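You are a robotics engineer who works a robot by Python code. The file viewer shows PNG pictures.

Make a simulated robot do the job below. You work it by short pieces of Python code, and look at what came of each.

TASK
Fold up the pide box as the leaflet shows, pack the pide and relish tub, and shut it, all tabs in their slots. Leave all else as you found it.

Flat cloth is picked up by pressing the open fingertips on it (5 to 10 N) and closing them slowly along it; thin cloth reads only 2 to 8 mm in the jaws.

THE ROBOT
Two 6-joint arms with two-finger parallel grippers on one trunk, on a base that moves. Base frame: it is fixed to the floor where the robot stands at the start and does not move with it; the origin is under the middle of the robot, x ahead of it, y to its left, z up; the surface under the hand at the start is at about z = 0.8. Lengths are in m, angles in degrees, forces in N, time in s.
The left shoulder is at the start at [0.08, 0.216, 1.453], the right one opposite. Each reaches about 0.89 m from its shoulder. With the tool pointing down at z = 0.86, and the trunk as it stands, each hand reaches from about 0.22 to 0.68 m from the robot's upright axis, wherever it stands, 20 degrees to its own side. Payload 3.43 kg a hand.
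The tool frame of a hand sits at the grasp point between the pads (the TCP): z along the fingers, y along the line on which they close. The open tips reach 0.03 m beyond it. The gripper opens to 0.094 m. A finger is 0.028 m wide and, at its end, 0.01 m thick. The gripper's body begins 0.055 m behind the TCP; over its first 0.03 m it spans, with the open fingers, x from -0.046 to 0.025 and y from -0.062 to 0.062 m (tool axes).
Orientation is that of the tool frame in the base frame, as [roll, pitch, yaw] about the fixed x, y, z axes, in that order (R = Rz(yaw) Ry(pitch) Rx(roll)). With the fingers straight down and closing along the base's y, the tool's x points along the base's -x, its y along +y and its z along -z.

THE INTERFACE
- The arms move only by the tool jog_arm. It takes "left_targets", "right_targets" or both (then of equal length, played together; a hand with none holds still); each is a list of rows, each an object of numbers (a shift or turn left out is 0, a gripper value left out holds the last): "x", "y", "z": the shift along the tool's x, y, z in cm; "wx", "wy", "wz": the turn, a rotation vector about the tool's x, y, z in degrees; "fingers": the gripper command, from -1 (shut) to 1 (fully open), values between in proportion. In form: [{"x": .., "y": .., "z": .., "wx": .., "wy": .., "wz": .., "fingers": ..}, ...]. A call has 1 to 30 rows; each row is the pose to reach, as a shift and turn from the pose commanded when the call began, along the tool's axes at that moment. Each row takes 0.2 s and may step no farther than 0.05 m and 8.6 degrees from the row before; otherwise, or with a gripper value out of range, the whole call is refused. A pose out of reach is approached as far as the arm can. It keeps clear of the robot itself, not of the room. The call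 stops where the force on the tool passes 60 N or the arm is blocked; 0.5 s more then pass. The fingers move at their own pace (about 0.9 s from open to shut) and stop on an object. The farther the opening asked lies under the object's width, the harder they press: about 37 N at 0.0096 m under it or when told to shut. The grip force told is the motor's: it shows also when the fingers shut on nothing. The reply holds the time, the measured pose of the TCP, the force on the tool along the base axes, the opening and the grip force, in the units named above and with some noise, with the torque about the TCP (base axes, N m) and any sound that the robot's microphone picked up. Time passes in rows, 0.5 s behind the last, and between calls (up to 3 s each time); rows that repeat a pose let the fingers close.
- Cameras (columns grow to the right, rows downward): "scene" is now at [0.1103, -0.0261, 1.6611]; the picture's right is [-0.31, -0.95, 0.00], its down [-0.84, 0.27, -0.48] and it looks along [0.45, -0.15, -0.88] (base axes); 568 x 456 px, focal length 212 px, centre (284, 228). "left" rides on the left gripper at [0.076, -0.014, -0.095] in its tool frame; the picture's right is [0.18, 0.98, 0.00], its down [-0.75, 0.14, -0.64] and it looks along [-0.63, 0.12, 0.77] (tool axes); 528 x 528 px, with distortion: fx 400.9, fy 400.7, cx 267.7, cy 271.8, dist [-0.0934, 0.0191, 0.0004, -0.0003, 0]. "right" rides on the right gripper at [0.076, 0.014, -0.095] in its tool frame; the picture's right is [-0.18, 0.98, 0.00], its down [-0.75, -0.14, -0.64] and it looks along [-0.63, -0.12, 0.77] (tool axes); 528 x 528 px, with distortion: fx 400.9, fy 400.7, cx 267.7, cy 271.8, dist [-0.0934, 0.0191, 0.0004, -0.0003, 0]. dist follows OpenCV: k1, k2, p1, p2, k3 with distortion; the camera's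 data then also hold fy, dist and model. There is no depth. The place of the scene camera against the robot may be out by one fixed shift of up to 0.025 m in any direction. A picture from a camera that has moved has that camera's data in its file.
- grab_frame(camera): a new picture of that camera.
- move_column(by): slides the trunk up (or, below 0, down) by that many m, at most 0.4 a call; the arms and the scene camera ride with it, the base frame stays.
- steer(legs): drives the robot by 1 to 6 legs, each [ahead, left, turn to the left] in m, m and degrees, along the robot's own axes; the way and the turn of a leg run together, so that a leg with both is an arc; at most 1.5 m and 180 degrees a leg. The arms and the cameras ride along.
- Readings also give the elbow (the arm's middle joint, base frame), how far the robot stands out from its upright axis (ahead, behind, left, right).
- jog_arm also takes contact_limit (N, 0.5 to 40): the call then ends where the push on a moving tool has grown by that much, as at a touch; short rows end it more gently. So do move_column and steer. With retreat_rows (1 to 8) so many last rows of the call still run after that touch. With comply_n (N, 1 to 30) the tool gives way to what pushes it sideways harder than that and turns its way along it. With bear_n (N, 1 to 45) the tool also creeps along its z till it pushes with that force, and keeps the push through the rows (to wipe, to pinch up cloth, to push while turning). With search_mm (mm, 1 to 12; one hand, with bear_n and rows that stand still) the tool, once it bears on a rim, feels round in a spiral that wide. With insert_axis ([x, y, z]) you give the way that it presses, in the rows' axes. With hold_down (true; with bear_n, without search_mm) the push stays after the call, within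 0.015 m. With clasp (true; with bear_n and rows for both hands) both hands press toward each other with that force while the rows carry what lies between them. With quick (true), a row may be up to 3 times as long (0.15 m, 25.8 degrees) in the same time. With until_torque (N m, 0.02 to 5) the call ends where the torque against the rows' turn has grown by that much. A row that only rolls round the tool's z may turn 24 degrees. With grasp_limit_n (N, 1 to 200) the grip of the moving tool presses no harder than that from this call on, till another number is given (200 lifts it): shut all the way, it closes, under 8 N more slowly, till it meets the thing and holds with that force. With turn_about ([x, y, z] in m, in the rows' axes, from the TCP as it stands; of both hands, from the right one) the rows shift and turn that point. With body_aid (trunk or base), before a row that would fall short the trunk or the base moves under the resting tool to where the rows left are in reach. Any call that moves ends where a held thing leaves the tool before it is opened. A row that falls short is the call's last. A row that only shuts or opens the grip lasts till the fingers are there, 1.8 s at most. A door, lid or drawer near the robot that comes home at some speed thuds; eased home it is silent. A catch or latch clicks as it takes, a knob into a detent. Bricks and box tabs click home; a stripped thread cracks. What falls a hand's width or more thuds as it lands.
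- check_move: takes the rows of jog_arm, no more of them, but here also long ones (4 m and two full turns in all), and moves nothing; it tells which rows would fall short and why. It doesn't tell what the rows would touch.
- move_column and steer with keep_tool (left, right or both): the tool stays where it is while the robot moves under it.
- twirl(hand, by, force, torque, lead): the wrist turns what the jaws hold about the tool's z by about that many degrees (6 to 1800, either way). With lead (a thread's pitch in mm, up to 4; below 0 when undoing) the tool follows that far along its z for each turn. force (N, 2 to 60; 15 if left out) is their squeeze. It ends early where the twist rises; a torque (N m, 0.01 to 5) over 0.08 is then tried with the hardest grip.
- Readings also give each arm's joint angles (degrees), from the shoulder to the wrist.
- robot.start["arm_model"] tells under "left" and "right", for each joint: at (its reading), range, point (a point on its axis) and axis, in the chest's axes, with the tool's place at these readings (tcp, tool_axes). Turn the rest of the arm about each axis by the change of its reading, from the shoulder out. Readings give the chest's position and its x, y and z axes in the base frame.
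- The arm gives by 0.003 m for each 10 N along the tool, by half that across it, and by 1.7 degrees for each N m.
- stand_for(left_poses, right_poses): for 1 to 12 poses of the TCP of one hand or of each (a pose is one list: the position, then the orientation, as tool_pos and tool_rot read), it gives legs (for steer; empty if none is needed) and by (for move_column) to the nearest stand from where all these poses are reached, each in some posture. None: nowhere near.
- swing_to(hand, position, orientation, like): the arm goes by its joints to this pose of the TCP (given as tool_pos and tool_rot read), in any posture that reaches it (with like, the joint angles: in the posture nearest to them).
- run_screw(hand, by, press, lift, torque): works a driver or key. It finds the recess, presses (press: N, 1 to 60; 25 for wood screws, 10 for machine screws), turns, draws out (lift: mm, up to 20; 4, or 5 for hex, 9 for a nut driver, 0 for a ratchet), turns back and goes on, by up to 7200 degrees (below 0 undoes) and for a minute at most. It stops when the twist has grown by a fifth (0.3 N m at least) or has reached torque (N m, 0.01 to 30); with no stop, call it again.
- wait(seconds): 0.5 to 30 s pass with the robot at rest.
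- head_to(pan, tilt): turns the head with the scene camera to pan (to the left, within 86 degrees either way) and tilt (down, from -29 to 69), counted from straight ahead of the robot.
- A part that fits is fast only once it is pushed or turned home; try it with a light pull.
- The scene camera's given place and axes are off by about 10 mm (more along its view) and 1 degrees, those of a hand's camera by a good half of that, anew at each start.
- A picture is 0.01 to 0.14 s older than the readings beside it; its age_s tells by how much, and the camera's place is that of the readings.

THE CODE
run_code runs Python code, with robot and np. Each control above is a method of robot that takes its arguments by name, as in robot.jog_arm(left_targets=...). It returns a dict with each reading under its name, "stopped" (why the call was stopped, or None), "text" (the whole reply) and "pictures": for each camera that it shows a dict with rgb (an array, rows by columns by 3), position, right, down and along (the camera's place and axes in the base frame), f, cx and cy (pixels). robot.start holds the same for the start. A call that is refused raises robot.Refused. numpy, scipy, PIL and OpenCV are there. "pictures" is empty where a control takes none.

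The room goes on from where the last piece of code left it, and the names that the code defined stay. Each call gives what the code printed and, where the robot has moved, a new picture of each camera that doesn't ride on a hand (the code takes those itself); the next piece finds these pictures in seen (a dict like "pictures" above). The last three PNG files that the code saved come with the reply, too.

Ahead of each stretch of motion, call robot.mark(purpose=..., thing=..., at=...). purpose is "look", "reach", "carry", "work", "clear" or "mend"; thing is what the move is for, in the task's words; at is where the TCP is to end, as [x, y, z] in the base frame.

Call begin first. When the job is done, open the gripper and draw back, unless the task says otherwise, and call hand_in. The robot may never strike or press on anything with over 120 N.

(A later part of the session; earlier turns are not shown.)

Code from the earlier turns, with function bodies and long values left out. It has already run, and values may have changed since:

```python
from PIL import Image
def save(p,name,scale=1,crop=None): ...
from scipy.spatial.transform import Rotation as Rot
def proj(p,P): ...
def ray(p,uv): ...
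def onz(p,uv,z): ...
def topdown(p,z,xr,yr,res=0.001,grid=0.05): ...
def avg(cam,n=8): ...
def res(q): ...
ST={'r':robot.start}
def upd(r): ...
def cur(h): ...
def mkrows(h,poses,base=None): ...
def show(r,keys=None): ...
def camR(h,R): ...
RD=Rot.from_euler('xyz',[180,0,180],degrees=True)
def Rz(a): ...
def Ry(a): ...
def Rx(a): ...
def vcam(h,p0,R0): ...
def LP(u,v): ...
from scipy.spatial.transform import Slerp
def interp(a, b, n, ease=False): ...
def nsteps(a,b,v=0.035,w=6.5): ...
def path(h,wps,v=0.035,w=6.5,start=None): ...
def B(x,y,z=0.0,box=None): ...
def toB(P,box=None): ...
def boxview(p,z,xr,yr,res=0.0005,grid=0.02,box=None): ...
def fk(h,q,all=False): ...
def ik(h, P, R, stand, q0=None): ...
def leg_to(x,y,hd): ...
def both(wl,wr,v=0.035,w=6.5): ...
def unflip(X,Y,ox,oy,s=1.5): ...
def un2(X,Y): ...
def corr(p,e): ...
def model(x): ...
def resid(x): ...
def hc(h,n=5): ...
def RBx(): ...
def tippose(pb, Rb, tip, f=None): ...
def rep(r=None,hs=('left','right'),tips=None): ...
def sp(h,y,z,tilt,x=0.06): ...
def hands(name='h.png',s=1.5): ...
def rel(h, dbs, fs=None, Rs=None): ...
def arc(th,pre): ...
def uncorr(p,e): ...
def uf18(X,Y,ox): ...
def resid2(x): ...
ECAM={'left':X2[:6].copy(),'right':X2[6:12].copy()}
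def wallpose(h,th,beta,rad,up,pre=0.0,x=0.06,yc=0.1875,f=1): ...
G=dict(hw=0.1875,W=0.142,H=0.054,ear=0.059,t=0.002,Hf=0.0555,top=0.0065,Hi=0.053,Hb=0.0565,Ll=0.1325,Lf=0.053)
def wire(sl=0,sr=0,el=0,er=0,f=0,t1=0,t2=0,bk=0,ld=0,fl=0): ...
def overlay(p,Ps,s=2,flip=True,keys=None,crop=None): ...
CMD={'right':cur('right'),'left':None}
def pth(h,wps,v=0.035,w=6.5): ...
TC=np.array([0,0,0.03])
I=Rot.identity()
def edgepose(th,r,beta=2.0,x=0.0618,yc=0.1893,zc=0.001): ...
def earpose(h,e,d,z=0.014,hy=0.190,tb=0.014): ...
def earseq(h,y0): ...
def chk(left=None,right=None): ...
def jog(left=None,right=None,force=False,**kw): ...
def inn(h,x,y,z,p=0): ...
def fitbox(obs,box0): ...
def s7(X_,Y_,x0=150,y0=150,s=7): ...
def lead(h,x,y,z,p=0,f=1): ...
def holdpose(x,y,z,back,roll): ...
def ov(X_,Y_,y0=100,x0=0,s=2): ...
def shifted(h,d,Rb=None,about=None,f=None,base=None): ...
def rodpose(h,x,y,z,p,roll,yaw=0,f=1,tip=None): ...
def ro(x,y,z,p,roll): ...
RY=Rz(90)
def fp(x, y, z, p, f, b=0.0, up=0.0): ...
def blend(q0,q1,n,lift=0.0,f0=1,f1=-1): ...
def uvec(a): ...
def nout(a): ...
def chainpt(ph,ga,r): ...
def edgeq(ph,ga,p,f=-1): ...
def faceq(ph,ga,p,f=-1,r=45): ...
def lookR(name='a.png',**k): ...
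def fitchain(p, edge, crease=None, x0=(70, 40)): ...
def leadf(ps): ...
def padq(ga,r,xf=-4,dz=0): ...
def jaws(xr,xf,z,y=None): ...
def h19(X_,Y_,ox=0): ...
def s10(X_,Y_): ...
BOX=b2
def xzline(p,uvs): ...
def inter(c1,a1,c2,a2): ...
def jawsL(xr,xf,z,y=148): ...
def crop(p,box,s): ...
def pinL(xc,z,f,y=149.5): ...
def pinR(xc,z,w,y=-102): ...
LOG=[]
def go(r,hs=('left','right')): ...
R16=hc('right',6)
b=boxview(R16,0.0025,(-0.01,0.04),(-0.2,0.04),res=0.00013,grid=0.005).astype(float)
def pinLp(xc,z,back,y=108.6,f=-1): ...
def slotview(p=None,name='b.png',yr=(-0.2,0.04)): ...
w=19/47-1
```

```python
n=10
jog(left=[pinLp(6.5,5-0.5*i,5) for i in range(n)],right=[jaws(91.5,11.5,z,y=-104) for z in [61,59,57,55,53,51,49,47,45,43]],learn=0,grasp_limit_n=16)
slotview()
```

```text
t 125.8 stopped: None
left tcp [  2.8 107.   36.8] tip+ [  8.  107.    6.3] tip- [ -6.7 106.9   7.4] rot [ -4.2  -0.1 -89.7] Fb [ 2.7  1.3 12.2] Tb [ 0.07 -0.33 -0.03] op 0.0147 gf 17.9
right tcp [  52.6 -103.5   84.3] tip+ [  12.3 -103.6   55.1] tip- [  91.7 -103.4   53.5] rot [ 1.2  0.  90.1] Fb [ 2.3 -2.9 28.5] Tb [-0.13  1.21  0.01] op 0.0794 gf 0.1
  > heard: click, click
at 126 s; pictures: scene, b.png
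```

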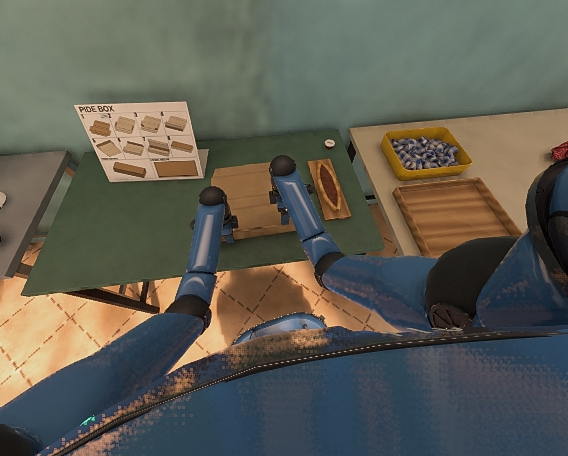

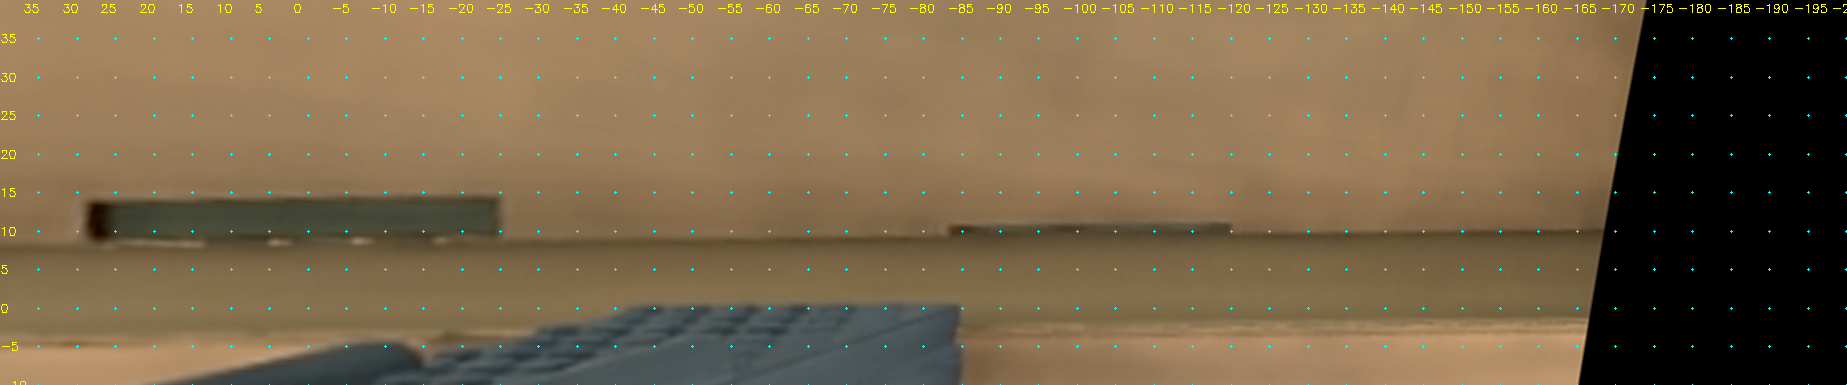

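```python
robot.mark(purpose='clear',thing='pide box front wall',at=B(0.05,-0.1,0.125).tolist())
w=30/47-1
pl=[pinLp(6,6,5,f=w),pinLp(6,8,4,f=w),pinLp(5.5,22,2,f=w),pinLp(5.5,48,0,f=w),pinLp(8,78,-4,f=w),pinLp(10,100,-8,f=w)]
pr=[jaws(91.5,11.5,z,y=-104) for z in [43,50,60,72,88]]+[fp(91,-104,100,5,80/47-1)]
jog(left=pl,right=pr,grasp_limit_n=200)
R17=hc('right',8);L17=hc('left',8);S9=corr(avg('scene',16),ECAM['scene'])
Image.fromarray(np.hstack([L17['rgb'][::-1,::-1],R17['rgb'][::-1,::-1]])[100:]).resize((1900,770),Image.LANCZOS).save('a.png')
Image.fromarray(boxview(S9,0.002,(-0.16,0.62),(-0.56,0.3),res=0.0006,grid=0.05)).save('c.png')
```

```text
t 127.7 stopped: None
left tcp [  7.5 108.3 128. ] tip+ [ 26.2 108.5 100.3] tip- [ -3.2 108.3  96.3] rot [  7.7   0.1 -89.6] Fb [ 0.1 -0.3  0.5] Tb [-0.01  0.02  0.03] op 0.0296 gf 0.1
right tcp [  47.7 -104.2  126.6] tip+ [  10.5 -104.2   93.2] tip- [  90.1 -104.   100.2] rot [-5.  -0.2 90.2] Fb [-0.3 -0.7  0.1] Tb [-0.01 -0.01  0.01] op 0.0799 gf 0.1
at 128 s; pictures: scene, a.png, c.png
```

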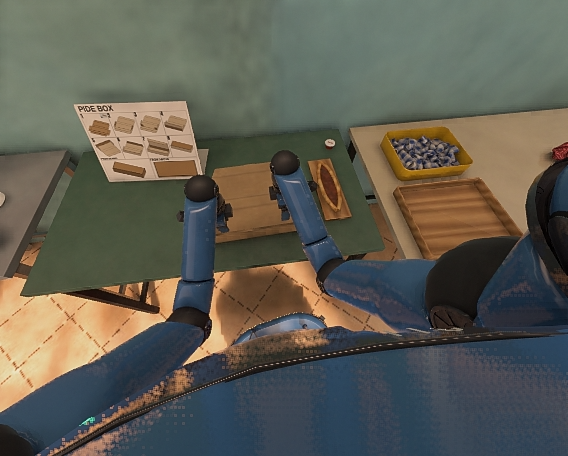

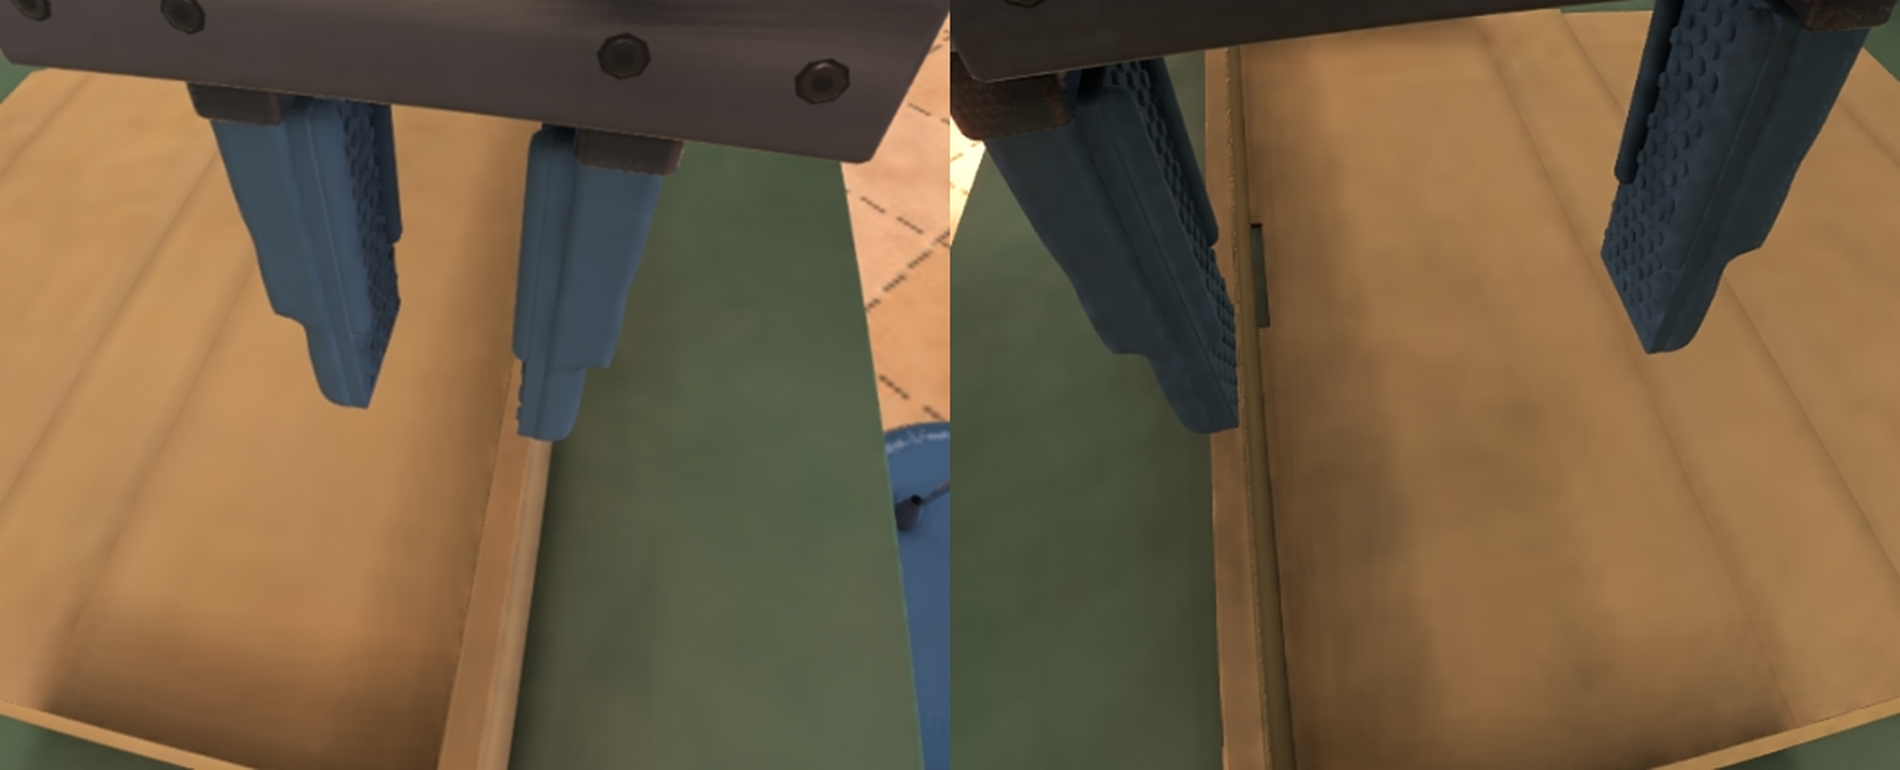

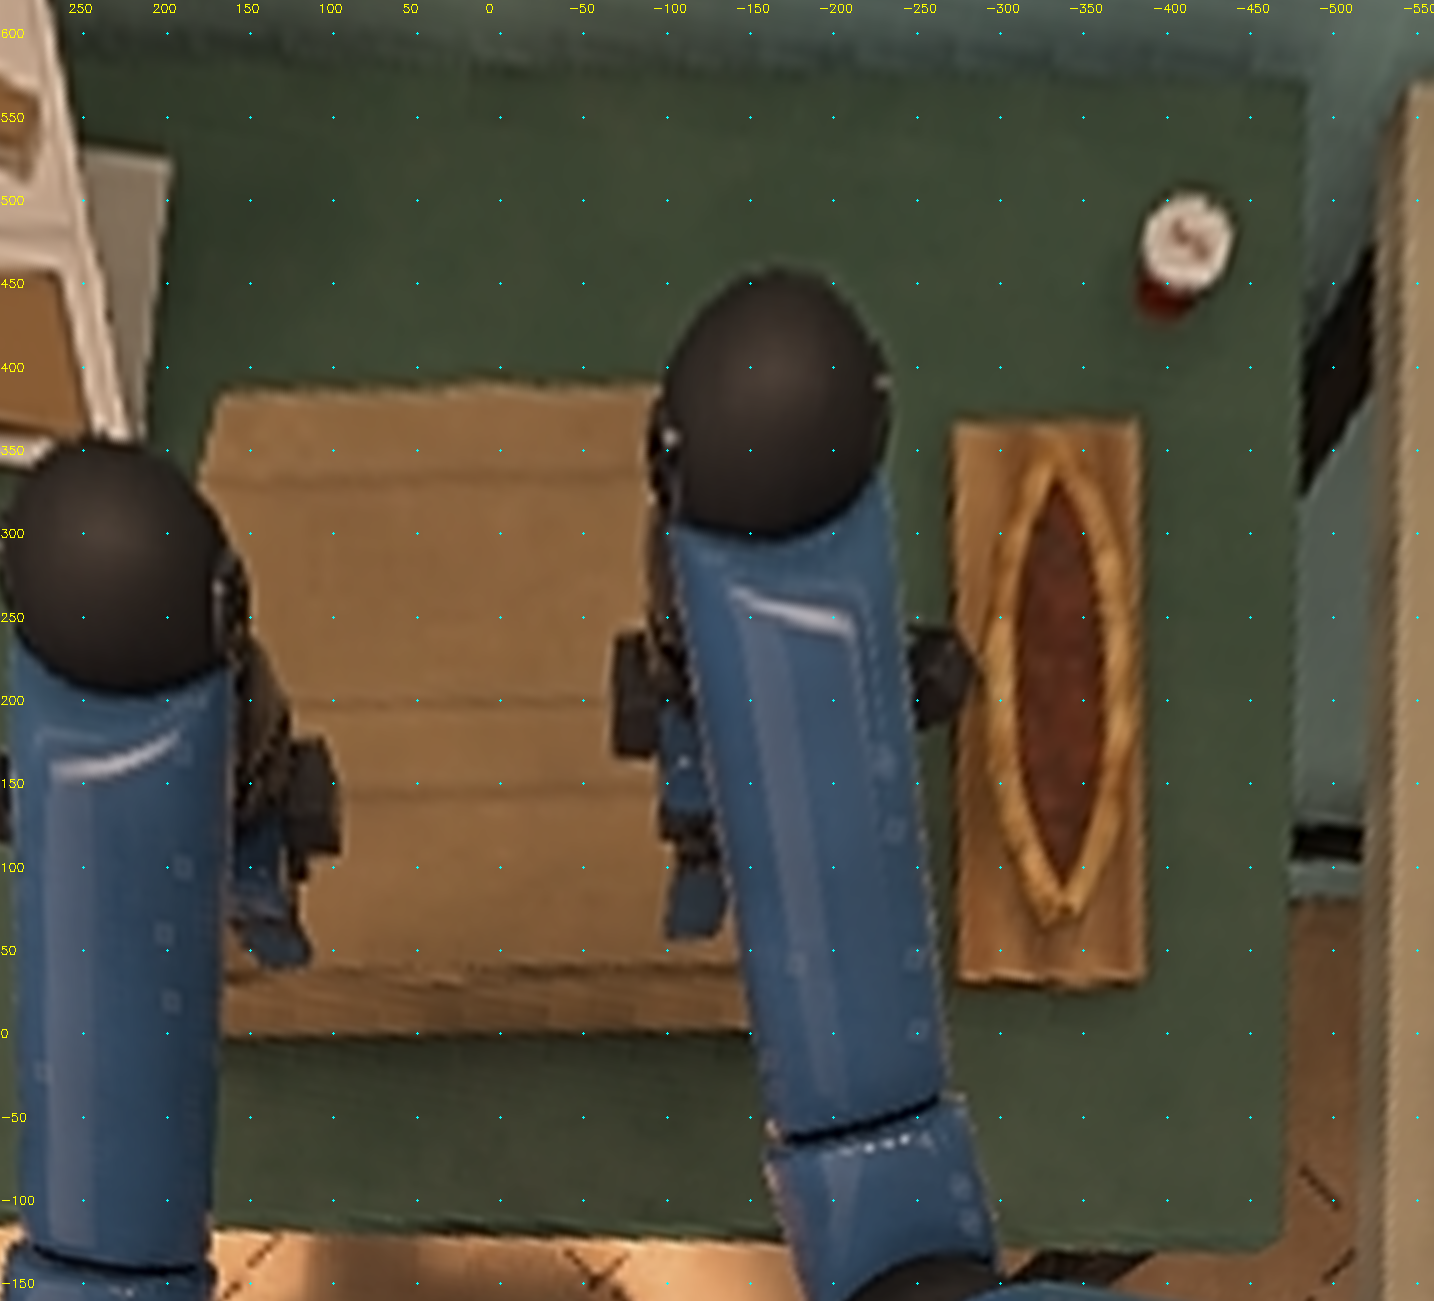

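```python
BOX['o']=B(0.002,0,0);BOX['a']+=0.9
def P(x,y,z,R,tip=TC,f=None): return tippose((x/1000,y/1000,z/1000),R,np.asarray(tip),f)
def tests(xs,ys,hd,cz):
    o=B(xs/1000,ys/1000);st=[o[0],o[1],BOX['a']+hd,cz];print('---',xs,ys,hd,cz)
    qR=[0,30,0,70,0,-100,-80];qL=[0,30,0,70,0,-100,-80];q0=[0,30,0,70,0,-100,0]
    T=[('flap0','right',fp(388,-110,1,-2,0.7),qR),('flap70','right',fp(350,-110,47,-14,0.7),qR),
       ('holdlid','left',P(268,-68,12,Rx(-45)*Rz(-90)),qL),('holdbase','left',P(70,70,2,Ry(-12)),q0),
       ('lid50','right',P(250,-110,160,Ry(-30)*RY),qR),('lid90','right',P(130,-110,197,Ry(-60)*RY),qR),
       ('pide','right',P(195,-335,10,I),q0),('pideplace','right',P(88,30,4,RY),qR),('pideplace10','right',P(88,30,4,Ry(-10)*RY),qR),('pideup','right',P(70,-150,90,Ry(-10)*Rz(50)),qR),
       ('tub0','right',P(438,-403,6,I),q0),('tub20','right',P(438,-403,6,Rz(-8)*Ry(-20)),q0),('tubplace','right',P(90,-150,8,Ry(-20)),q0),
       ('close1','right',P(260,-60,130,Ry(-5)*RY),qR),('close2','right',P(110,-60,180,Ry(-30)*RY),qR),('close3','right',P(20,-20,60,Ry(-20)*RY),qR),('flapin','left',P(5,60,85,Ry(-40)*Rz(-90)),qL)]
    for n,h,q,qq in T:
        r=ik(h,q[0],q[1],st,qq);print('  %-11s'%n,r[0],r[1])
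tests(-280,-80,0,1.355);tests(-280,-100,-2,1.29)
```

```text
--- -280 -80 0 1.355
  flap0       [-18.  44.   0.  38.   1. -84. -72.] 0.0
  flap70      [ -18.   44.    0.   45.    4. -103.  -71.] 0.0
  holdlid     [ -5.  19.   0.  69.  45. -86. -88.] 0.0
  holdbase    [-17. -20.   0. 122.  -3. -91.  16.] 0.0
  lid50       [-29.  11.   0. 116. -14. -99. -67.] 0.0
  lid90       [-56. -17.   0. 135. -47. -79. -42.] 0.0
  pide        [   6.    7.    0.   98.    0. -105.   -6.] 0.0
  pideplace   [ -48.   13.    0.   89.    0. -102.  -42.] 0.0
  pideplace10 [-53.   9.   0.  94.  -8. -96. -39.] 0.0
  pideup      [ -32.   -9.    0.  130.   -6. -112.  -20.] 0.0
  tub0        [ 10.  57.   0.  12.   0. -64. -10.] 24.5
  tub20       [ 10.  38.   0.  46.   1. -65.  -2.] 0.0
  tubplace    [-35. -16.   0. 118. -11. -86.  34.] 0.0
  close1      [ -28.   27.    0.   90.   -3. -113.  -63.] 0.0
  close2      [ -51.    2.    0.  131.  -24. -111.  -53.] 0.0
  close3      [ -63.   -5.    0.  119.  -18. -103.  -33.] 0.0
  flapin      [-54. -44.   0. 140. -33. -73. -32.] 0.0
--- -280 -100 -2 1.29
  flap0       [-22.  45.   0.  48.   1. -95. -70.] 0.0
  flap70      [ -22.   48.    0.   51.    5. -112.  -69.] 0.0
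  holdlid     [  0.  17.   0.  84.  45. -96. -81.] 0.0
  holdbase    [  -9.  -20.    0.  134.   -2. -102.   11.] 0.0
  lid50       [ -33.   19.    0.  117.  -16. -109.  -68.] 0.0
  lid90       [-59.  -7.   0. 140. -47. -90. -52.] 0.0
  pide        [   0.   10.    0.  106.    0. -115.   -2.] 2.6
  pideplace   [ -52.   18.    0.   93.    0. -112.  -40.] 0.0
  pideplace10 [ -56.   14.    0.   99.   -8. -107.  -39.] 0.0
  pideup      [ -37.   -6.    0.  136.   -7. -115.  -19.] 24.8
  tub0        [  5.  63.   0.  12.   0. -73.  -7.] 8.9
  tub20       [  5.  38.   0.  59.  -0. -77.   1.] 0.0
  tubplace    [-40. -10.   0. 126. -12. -99.  34.] 0.0
  close1      [ -32.   32.    0.   93.   -3. -115.  -62.] 20.2
  close2      [ -55.    9.    0.  134.  -28. -115.  -56.] 17.9
  close3      [ -66.    2.    0.  123.  -20. -114.  -36.] 0.0
  flapin      [-59. -48.   0. 147. -40. -79. -28.] 26.3
at 128 s; pictures: none, as the robot has not moved
```

```python
import inspect
print(BOX)
S=corr(avg('scene',4),ECAM['scene'])
save(S,'s_now.png',3)
```

```text
{'o': array([ 0.5447, -0.2372,  0.8004]), 'a': 14.972260458365817}
at 128 s; pictures: s_now.png
```

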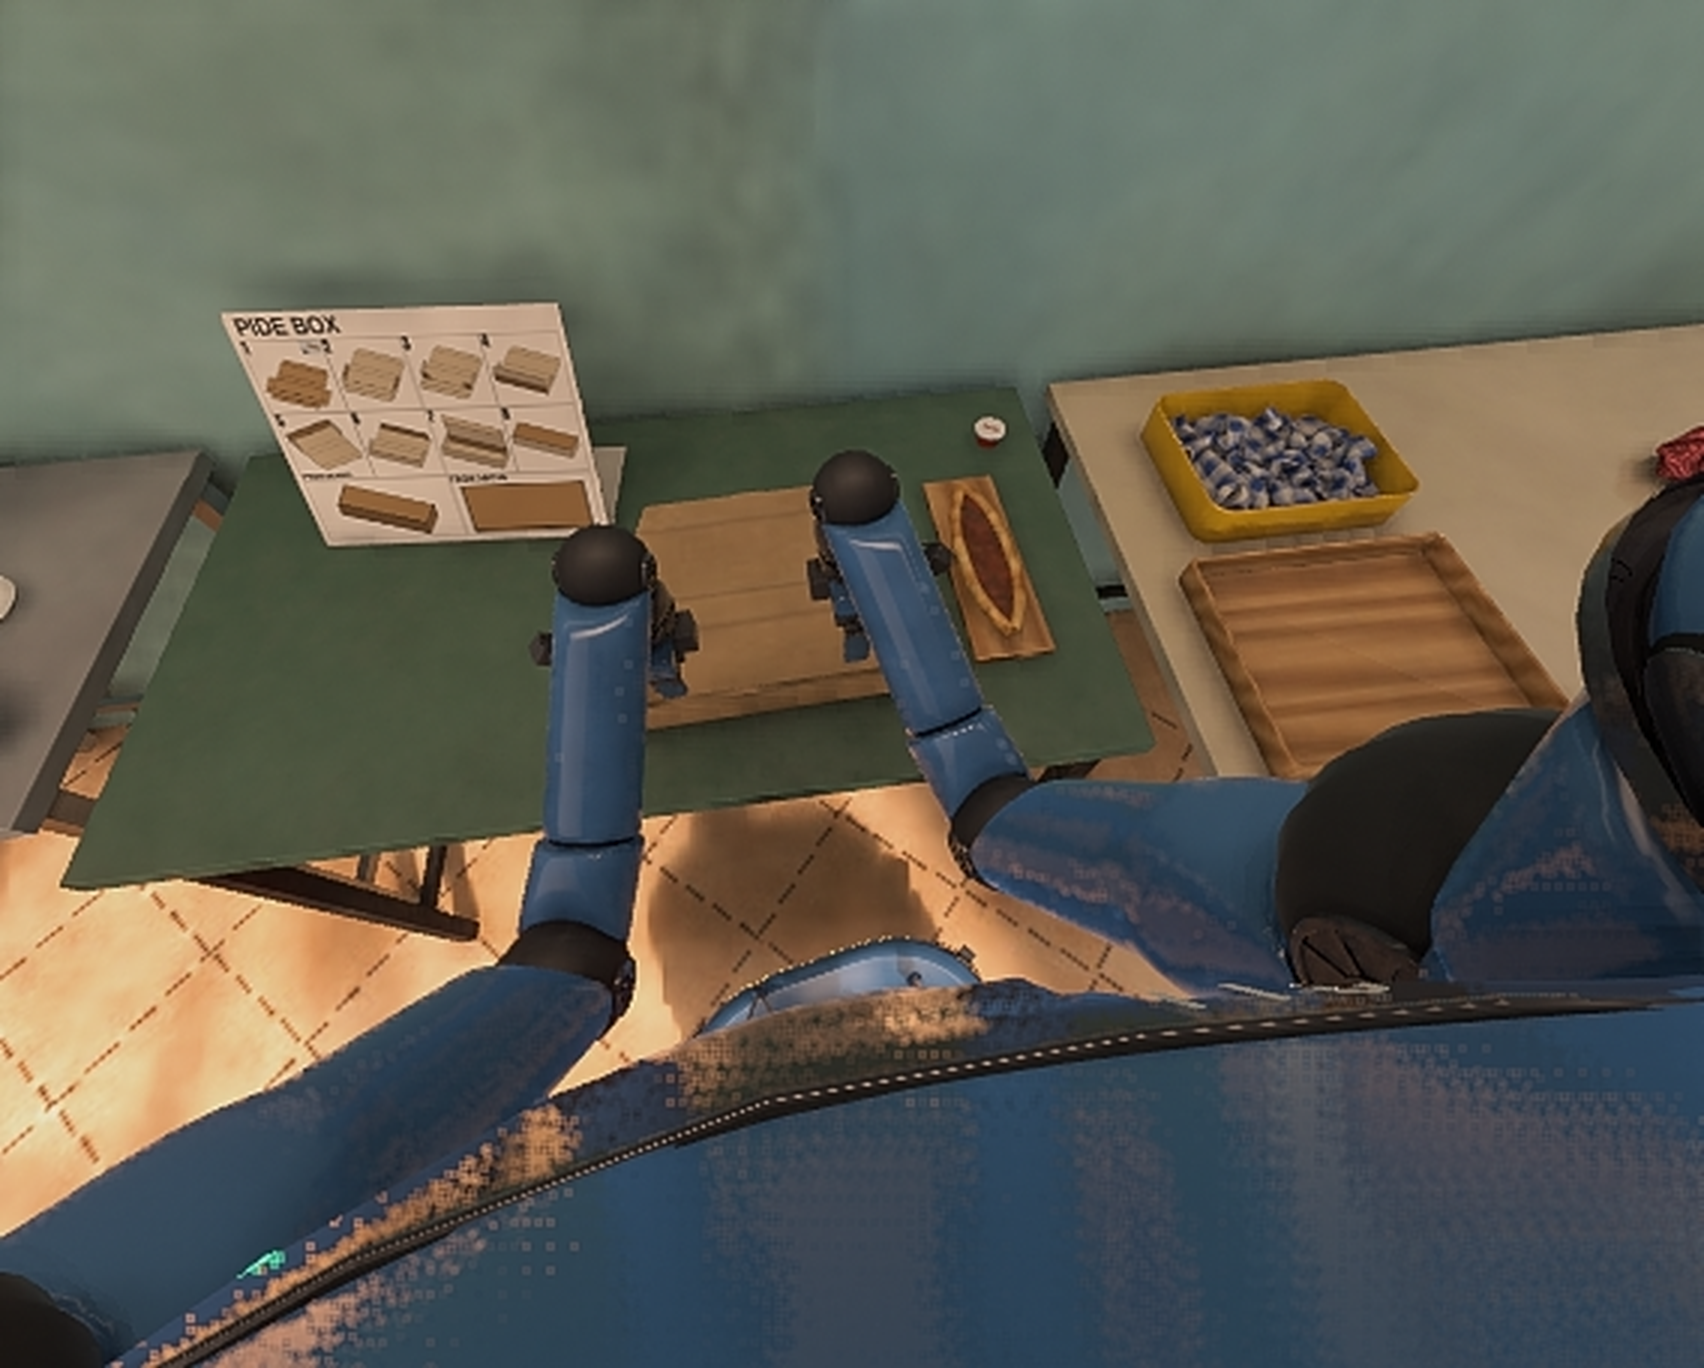

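```python
r=ST['r']
print(r['text'])
rx,ry,rh=r['robot x, y, heading']
print('robot in box',toB(np.array([rx,ry,0.8]))*1000, rh-BOX['a'])
tgt=B(-0.28,-0.08,0)
print(tgt, leg_to(tgt[0],tgt[1],BOX['a']))
print(G)
```

```text
time: 127.7
left_tool_pos: [0.5237, -0.1308, 0.9284]
left_tool_rot: [172.3, -0.1, 104.5]
left_wrist_force: [0.2, -0.3, 0.5]
left_torque: [-0.02, 0.02, 0.03]
left_opening: 0.0296
left_finger_force: 0.1
left_joint angles: [-21.1, 16.2, 0.0, 101.4, -1.8, -110.1, -78.1]
left_elbow: [0.2008, -0.1471, 1.0193]
right_tool_pos: [0.6144, -0.3272, 0.927]
right_tool_rot: [-175.0, 0.2, -75.7]
right_wrist_force: [-0.1, -0.7, 0.1]
right_torque: [-0.01, -0.01, 0.01]
right_opening: 0.0799
right_finger_force: 0.1
right_joint angles: [-7.6, 15.0, 0.0, 103.0, -1.4, -113.1, -74.3]
right_elbow: [0.3432, -0.4838, 1.0163]
left joints allow a turn about the tool's z of: [90.0, -250.0]
right joints allow a turn about the tool's z of: [240.0, -90.0]
trunk travel left (down, up): [-0.687, 0.153]
robot x, y, heading: [0.0724, -0.3826, 22.7]
stands out: [0.578, 0.355, 0.356, 0.344]
chest position: [0.0726, -0.3828, 1.3556]
chest axes: [[0.9204, 0.3911, -0.0004], [-0.3911, 0.9204, 0.0001], [0.0004, 0.0001, 1.0]]
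head pan, tilt: [-18.0, 61.5]
stops so far: 1, the hardest at 61 N
robot in box [-493.8482  -18.4092   -0.4   ] 7.7277395416341825
[ 0.2949 -0.3869  0.8004] [0.20937041571911444, -0.07591875151745368, -7.7277395416341825]
{'hw': 0.1875, 'W': 0.142, 'H': 0.054, 'ear': 0.059, 't': 0.002, 'Hf': 0.0555, 'top': 0.0065, 'Hi': 0.053, 'Hb': 0.0565, 'Ll': 0.1325, 'Lf': 0.053}
at 128 s; pictures: none, as the robot has not moved
```

```python
tgt=B(-0.28,-0.08,0)
robot.mark(purpose='reach',thing='lid flap of the pide box',at=[float(v) for v in B(0.35,-0.11,0.06)])
r=go(robot.steer(legs=[leg_to(tgt[0],tgt[1],BOX['a'])]))
for h in ['left','right']: CMD[h]=cur(h)
rx,ry,rh=r['robot x, y, heading']
print('robot in box',toB(np.array([rx,ry,0.8]))*1000, rh-BOX['a'], r['chest position'])
S=corr(avg('scene',4),ECAM['scene'])
W0=wire(90,90,90,90,90,90,90)
Image.fromarray(overlay(S,[W0],4,flip=False,crop=(130,90,440,330))).save('s_ov.png')
a=hc('left',3);b=hc('right',3)
Image.fromarray(np.hstack([overlay(a,[W0],2,True),overlay(b,[W0],2,True)])).resize((1900,950)).save('h_ov.png')
```

```text
t 130.4 stopped: None
left tcp [237.6 -22.7 129.1] tip+ [256.1 -25.4 101.4] tip- [227.1 -21.2  97.4] rot [  7.8   0.  -98.4] Fb [-0.4  0.1  0. ] Tb [-0.   -0.01  0.02] op 0.0296 gf 0.1
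right tcp [ 244.6 -239.9  125.5] tip+ [ 207.8 -234.4   92.1] tip- [ 286.5 -246.2   99.1] rot [-5.   0.  81.4] Fb [ 0.4 -0.1  0.1] Tb [0.01 0.01 0.01] op 0.0799 gf 0.1
robot in box [-274.9399  -75.3992   -0.4   ] 0.12773954163418288 [0.2964, -0.3849, 1.3561]
at 130 s; pictures: scene, s_ov.png, h_ov.png
```

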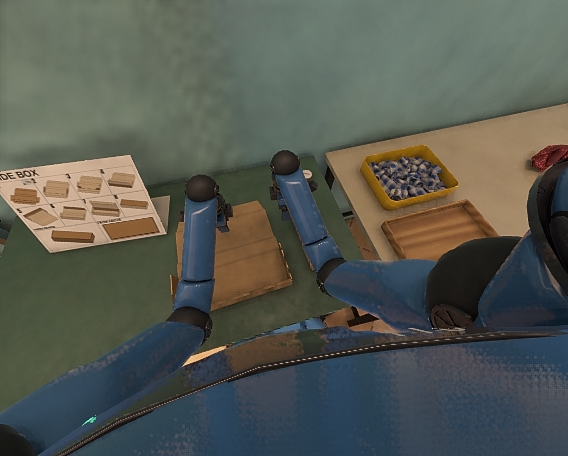

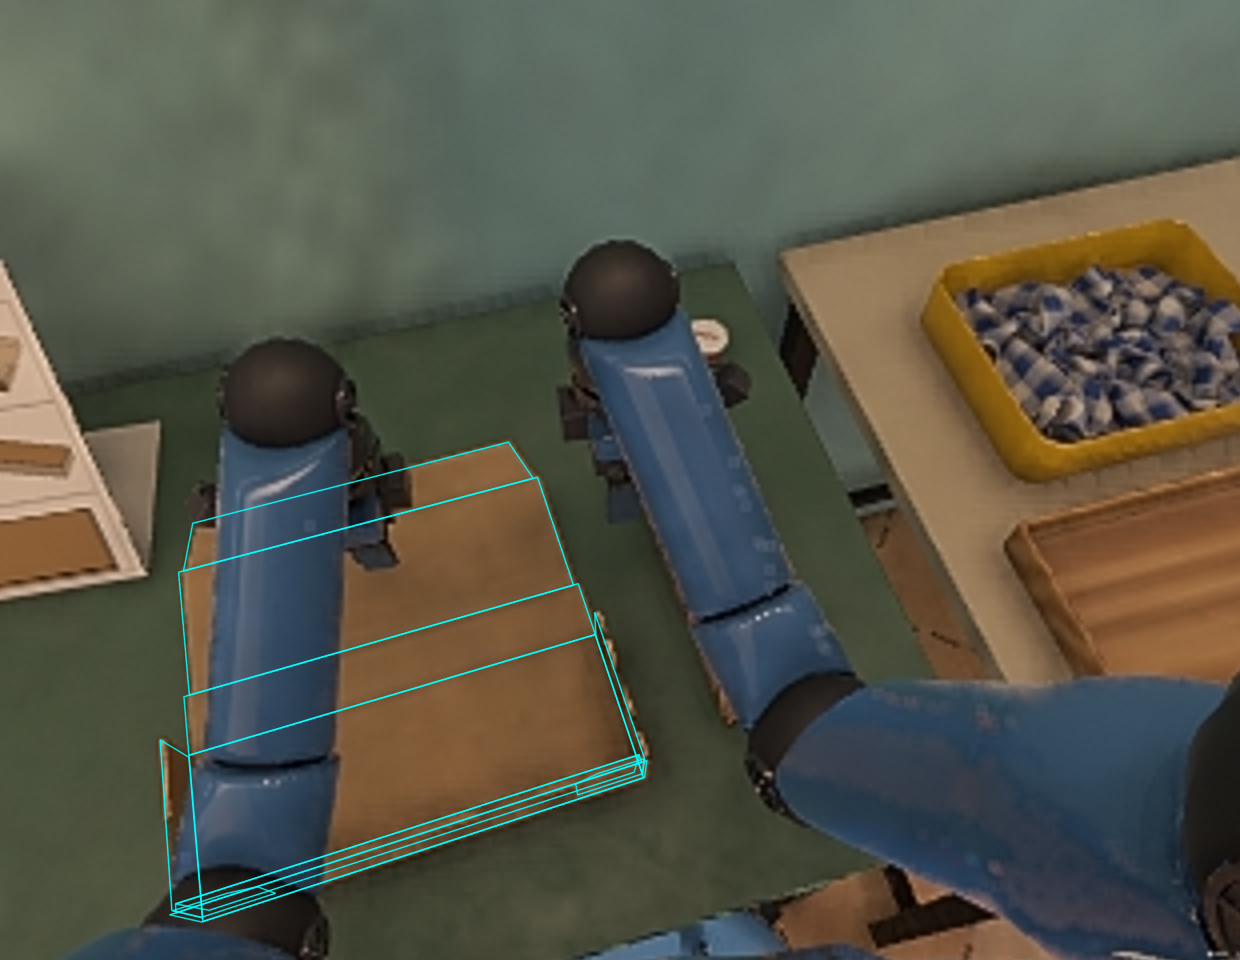

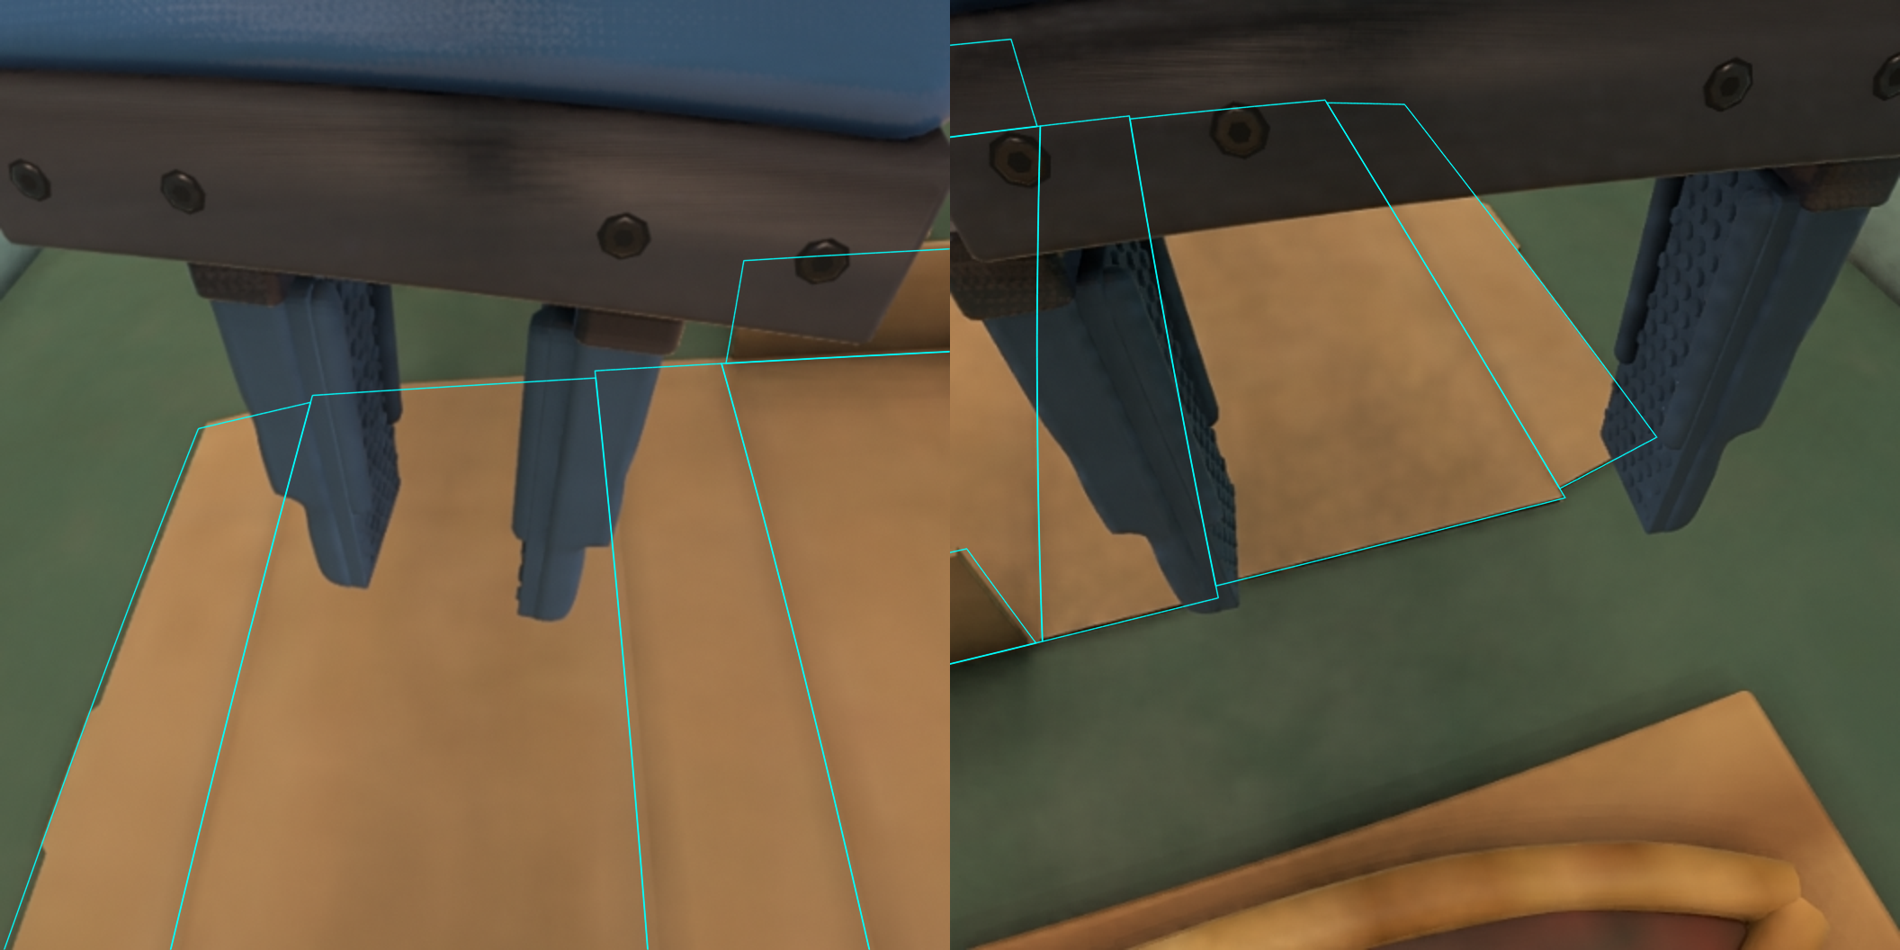

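```python
import linecache
ks=[k for k in linecache.cache if k.startswith('<')]
print(len(ks),ks[:3],ks[-3:])
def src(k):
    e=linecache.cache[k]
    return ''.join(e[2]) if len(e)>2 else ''
n=0
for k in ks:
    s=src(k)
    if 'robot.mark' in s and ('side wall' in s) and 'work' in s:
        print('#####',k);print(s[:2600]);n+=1
```

```text
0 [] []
at 130 s; pictures: none, as the robot has not moved
```

```python
print(jog.__code__.co_filename, P.__code__.co_filename)
ks=[k for k in linecache.cache]
print(len(ks),ks[:5],ks[-5:])
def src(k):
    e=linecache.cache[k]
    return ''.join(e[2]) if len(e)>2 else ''
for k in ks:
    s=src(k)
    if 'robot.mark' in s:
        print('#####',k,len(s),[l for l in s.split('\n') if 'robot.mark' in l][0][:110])
```

```text
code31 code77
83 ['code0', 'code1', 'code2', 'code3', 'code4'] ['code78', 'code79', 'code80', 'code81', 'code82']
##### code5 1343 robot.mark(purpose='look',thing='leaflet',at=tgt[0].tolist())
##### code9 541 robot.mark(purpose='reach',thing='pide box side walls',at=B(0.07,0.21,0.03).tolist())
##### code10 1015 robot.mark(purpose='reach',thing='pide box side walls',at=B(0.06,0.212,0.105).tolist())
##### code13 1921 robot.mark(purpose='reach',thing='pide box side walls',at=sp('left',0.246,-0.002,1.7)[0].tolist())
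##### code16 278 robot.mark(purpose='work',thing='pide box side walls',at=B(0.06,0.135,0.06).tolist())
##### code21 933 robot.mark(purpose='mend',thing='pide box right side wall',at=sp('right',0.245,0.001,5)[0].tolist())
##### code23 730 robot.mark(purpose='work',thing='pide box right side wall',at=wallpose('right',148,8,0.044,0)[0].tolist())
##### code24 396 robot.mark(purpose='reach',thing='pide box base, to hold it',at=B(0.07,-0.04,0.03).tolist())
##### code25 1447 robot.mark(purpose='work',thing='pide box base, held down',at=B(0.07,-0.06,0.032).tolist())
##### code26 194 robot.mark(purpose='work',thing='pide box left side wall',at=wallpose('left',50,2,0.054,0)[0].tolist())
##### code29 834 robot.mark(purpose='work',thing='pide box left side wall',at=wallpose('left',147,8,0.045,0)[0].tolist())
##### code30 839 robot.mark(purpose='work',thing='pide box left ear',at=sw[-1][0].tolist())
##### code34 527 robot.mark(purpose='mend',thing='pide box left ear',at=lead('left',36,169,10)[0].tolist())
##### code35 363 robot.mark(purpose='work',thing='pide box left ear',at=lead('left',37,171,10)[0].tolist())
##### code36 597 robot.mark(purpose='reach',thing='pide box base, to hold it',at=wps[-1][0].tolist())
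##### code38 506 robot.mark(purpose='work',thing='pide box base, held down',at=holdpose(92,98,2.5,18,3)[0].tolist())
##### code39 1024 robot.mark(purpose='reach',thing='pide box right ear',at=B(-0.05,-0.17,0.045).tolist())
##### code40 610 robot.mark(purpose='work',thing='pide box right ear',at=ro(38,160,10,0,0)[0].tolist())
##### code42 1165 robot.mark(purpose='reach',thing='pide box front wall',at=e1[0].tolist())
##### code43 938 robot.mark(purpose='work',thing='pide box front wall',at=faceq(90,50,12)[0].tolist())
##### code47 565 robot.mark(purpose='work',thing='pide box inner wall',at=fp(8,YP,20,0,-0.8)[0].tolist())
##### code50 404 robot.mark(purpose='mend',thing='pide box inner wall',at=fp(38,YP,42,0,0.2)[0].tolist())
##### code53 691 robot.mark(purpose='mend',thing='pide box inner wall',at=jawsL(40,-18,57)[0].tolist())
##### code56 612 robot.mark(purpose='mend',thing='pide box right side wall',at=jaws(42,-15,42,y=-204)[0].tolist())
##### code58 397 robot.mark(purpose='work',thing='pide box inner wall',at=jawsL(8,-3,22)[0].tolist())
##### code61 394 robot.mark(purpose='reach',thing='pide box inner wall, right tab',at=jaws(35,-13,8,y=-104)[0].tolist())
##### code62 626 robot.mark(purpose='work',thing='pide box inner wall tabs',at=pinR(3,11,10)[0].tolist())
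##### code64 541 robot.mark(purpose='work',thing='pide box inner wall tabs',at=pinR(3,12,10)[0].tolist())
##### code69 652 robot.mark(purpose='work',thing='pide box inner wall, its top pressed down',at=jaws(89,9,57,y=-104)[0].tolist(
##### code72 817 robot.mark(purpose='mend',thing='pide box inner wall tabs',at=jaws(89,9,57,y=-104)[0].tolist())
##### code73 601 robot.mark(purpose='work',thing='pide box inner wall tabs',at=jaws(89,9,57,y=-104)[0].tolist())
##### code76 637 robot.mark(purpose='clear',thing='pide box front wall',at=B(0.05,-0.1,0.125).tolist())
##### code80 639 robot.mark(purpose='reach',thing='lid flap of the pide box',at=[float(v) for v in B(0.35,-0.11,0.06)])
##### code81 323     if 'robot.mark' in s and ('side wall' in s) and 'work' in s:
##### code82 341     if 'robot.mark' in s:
at 130 s; pictures: none, as the robot has not moved
```

```python
RH=Ry(-8)*Rx(-43)*Rz(-90)
def both2(lw,rw,v=0.035,w=6.5):
    # waypoint lists for both hands, resampled to the same number of rows
    L=pth('left',lw,v,w);R=pth('right',rw,v,w);n=max(len(L),len(R))
    def rs(h,X):
        X=[(CMD[h][0],CMD[h][1],None)]+X;out=[]
        for i in range(1,n+1):
            t=i*(len(X)-1)/n;k=min(int(np.ceil(t-1e-9)),len(X)-1);u=t-(k-1)
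            a,b=X[k-1],X[k];sl=Slerp([0,1],Rot.concatenate([a[1],b[1]]))
            f=b[2] if (a[2] is None or b[2] is None) else a[2]+(b[2]-a[2])*u
            out.append((a[0]*(1-u)+b[0]*u,sl(u),f))
        return out
    return rs('left',L),rs('right',R)
FO=0.7
L,R=both2([P(268,-60,40,Ry(-8)*Rx(-38)*Rz(-90),f=-1),P(272,-68,19,RH,f=-1)],[fp(385,-140,45,-2,FO),fp(394,-112,16,-3,FO),fp(393,-110,5,-3,FO)],v=0.03)
print(len(L),chk(L,R))
robot.mark(purpose='reach',thing='lid flap of the pide box',at=R[-1][0].tolist())
jog(left=L,right=R)
a=hc('left',3);b=hc('right',4)
Image.fromarray(np.hstack([overlay(a,[W0],2,True),overlay(b,[W0],2,True)])).resize((1900,950)).save('h_ov.png')
Image.fromarray(boxview(b,0.002,(0.31,0.41),(-0.19,0.0),res=0.0002,grid=0.01)).save('a.png')
```

```text
9 every row is in reach
t 132.8 stopped: None
left tcp [268.8 -47.7  41.1] tip+ [272.1 -68.2  19.4] tip- [271.8 -68.2  19.3] rot [ 11.1 -42.4 -97.5] Fb [-0.3 -0.1 -1.2] Tb [-0.02 -0.   -0.02] op 0.0003 gf 29.0
right tcp [ 357.1 -109.9   39. ] tip+ [ 315.6 -109.6   11.2] tip- [ 395.4 -109.9    6.9] rot [ 3.1 -0.2 89.7] Fb [ 0.3 -0.5 -0.1] Tb [-0.01 -0.04 -0.02] op 0.0799 gf 0.1
at 133 s; pictures: scene, h_ov.png, a.png
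```

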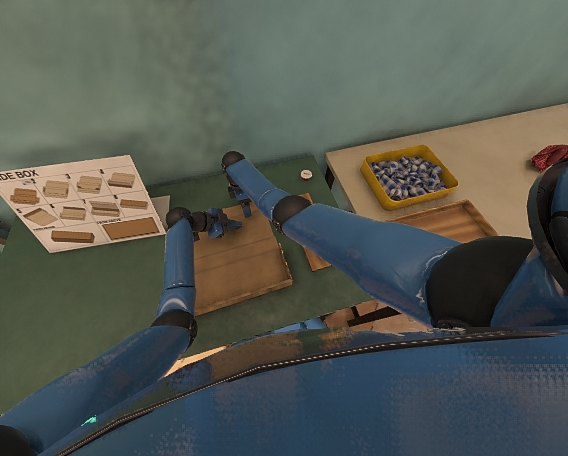

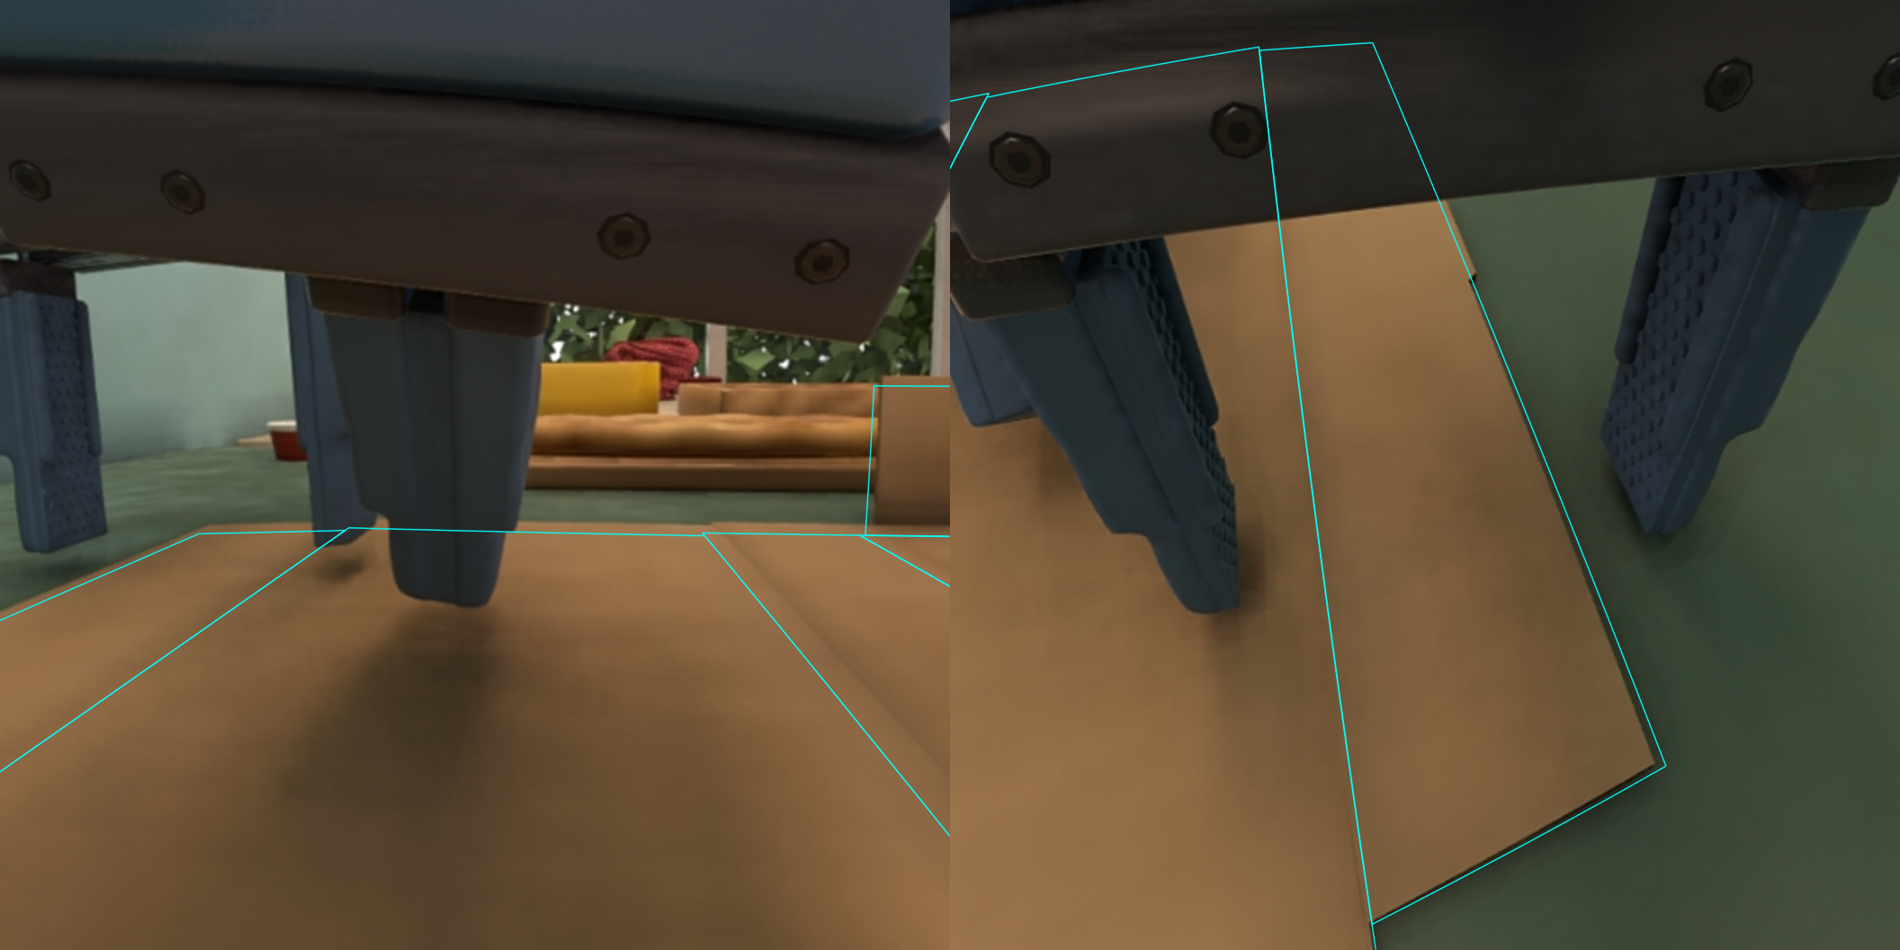

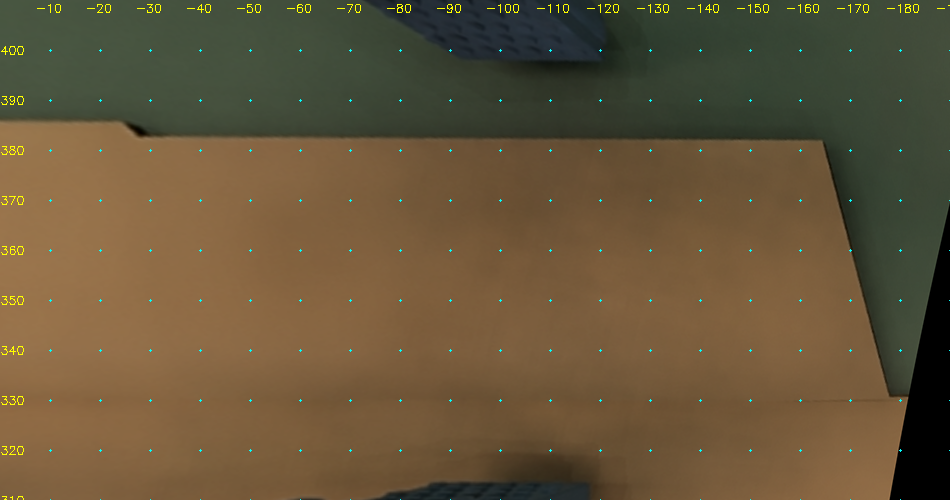

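```python
CMD['right']=cur('right')
robot.mark(purpose='work',thing='pide box lid, held down',at=P(272,-68,13,RH)[0].tolist())
ax=CMD['left'][1].inv().apply([0,0,-1]).tolist()
q=P(272,-68,14,RH)
jog(left=[q]*5,bear_n=32,hold_down=True,insert_axis=ax)
robot.mark(purpose='reach',thing='lid flap of the pide box',at=fp(383,-110,1,-3,FO)[0].tolist())
jog(right=[fp(388,-110,2.5,-3,FO),fp(384,-110,0.3,-3,FO),fp(381.5,-110,-0.3,-3,FO)])
b=hc('right',4)
Image.fromarray(boxview(b,0.002,(0.31,0.41),(-0.19,0.0),res=0.0002,grid=0.01)).save('a.png')
hands()
```

```text
t 134.0 stopped: None
left tcp [269.7 -47.5  32.5] tip+ [273.  -68.3  11.2] tip- [272.7 -68.3  11.2] rot [ 11.8 -43.5 -98.2] Fb [-4.6 -1.  33. ] Tb [-0.37  0.07  0.  ] op 0.0003 gf 28.2
right tcp [ 354.7 -110.7   41.3] tip+ [ 313.4 -110.3   13.3] tip- [ 393.2 -110.7    9.4] rot [ 2.8 -0.3 89.7] Fb [-0.1  0.5  0.1] Tb [-0.01  0.03  0.01] op 0.0799 gf 0.1
t 135.5 stopped: None
left tcp [269.7 -47.5  32.5] tip+ [273.1 -68.3  11.2] tip- [272.8 -68.3  11.2] rot [ 12.  -43.5 -98.2] Fb [-1.3 -0.8 30.4] Tb [-0.34 -0.   -0.04] op 0.0003 gf 28.4
right tcp [ 340.3 -110.    34.6] tip+ [ 299.6 -110.3    6.4] tip- [ 378.3 -110.     2.8] rot [ 2.6  0.3 90.2] Fb [-4.8 -0.4  5.3] Tb [ 0.01 -0.11  0.03] op 0.0788 gf 0.0
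at 136 s; pictures: scene, a.png, h.png
```

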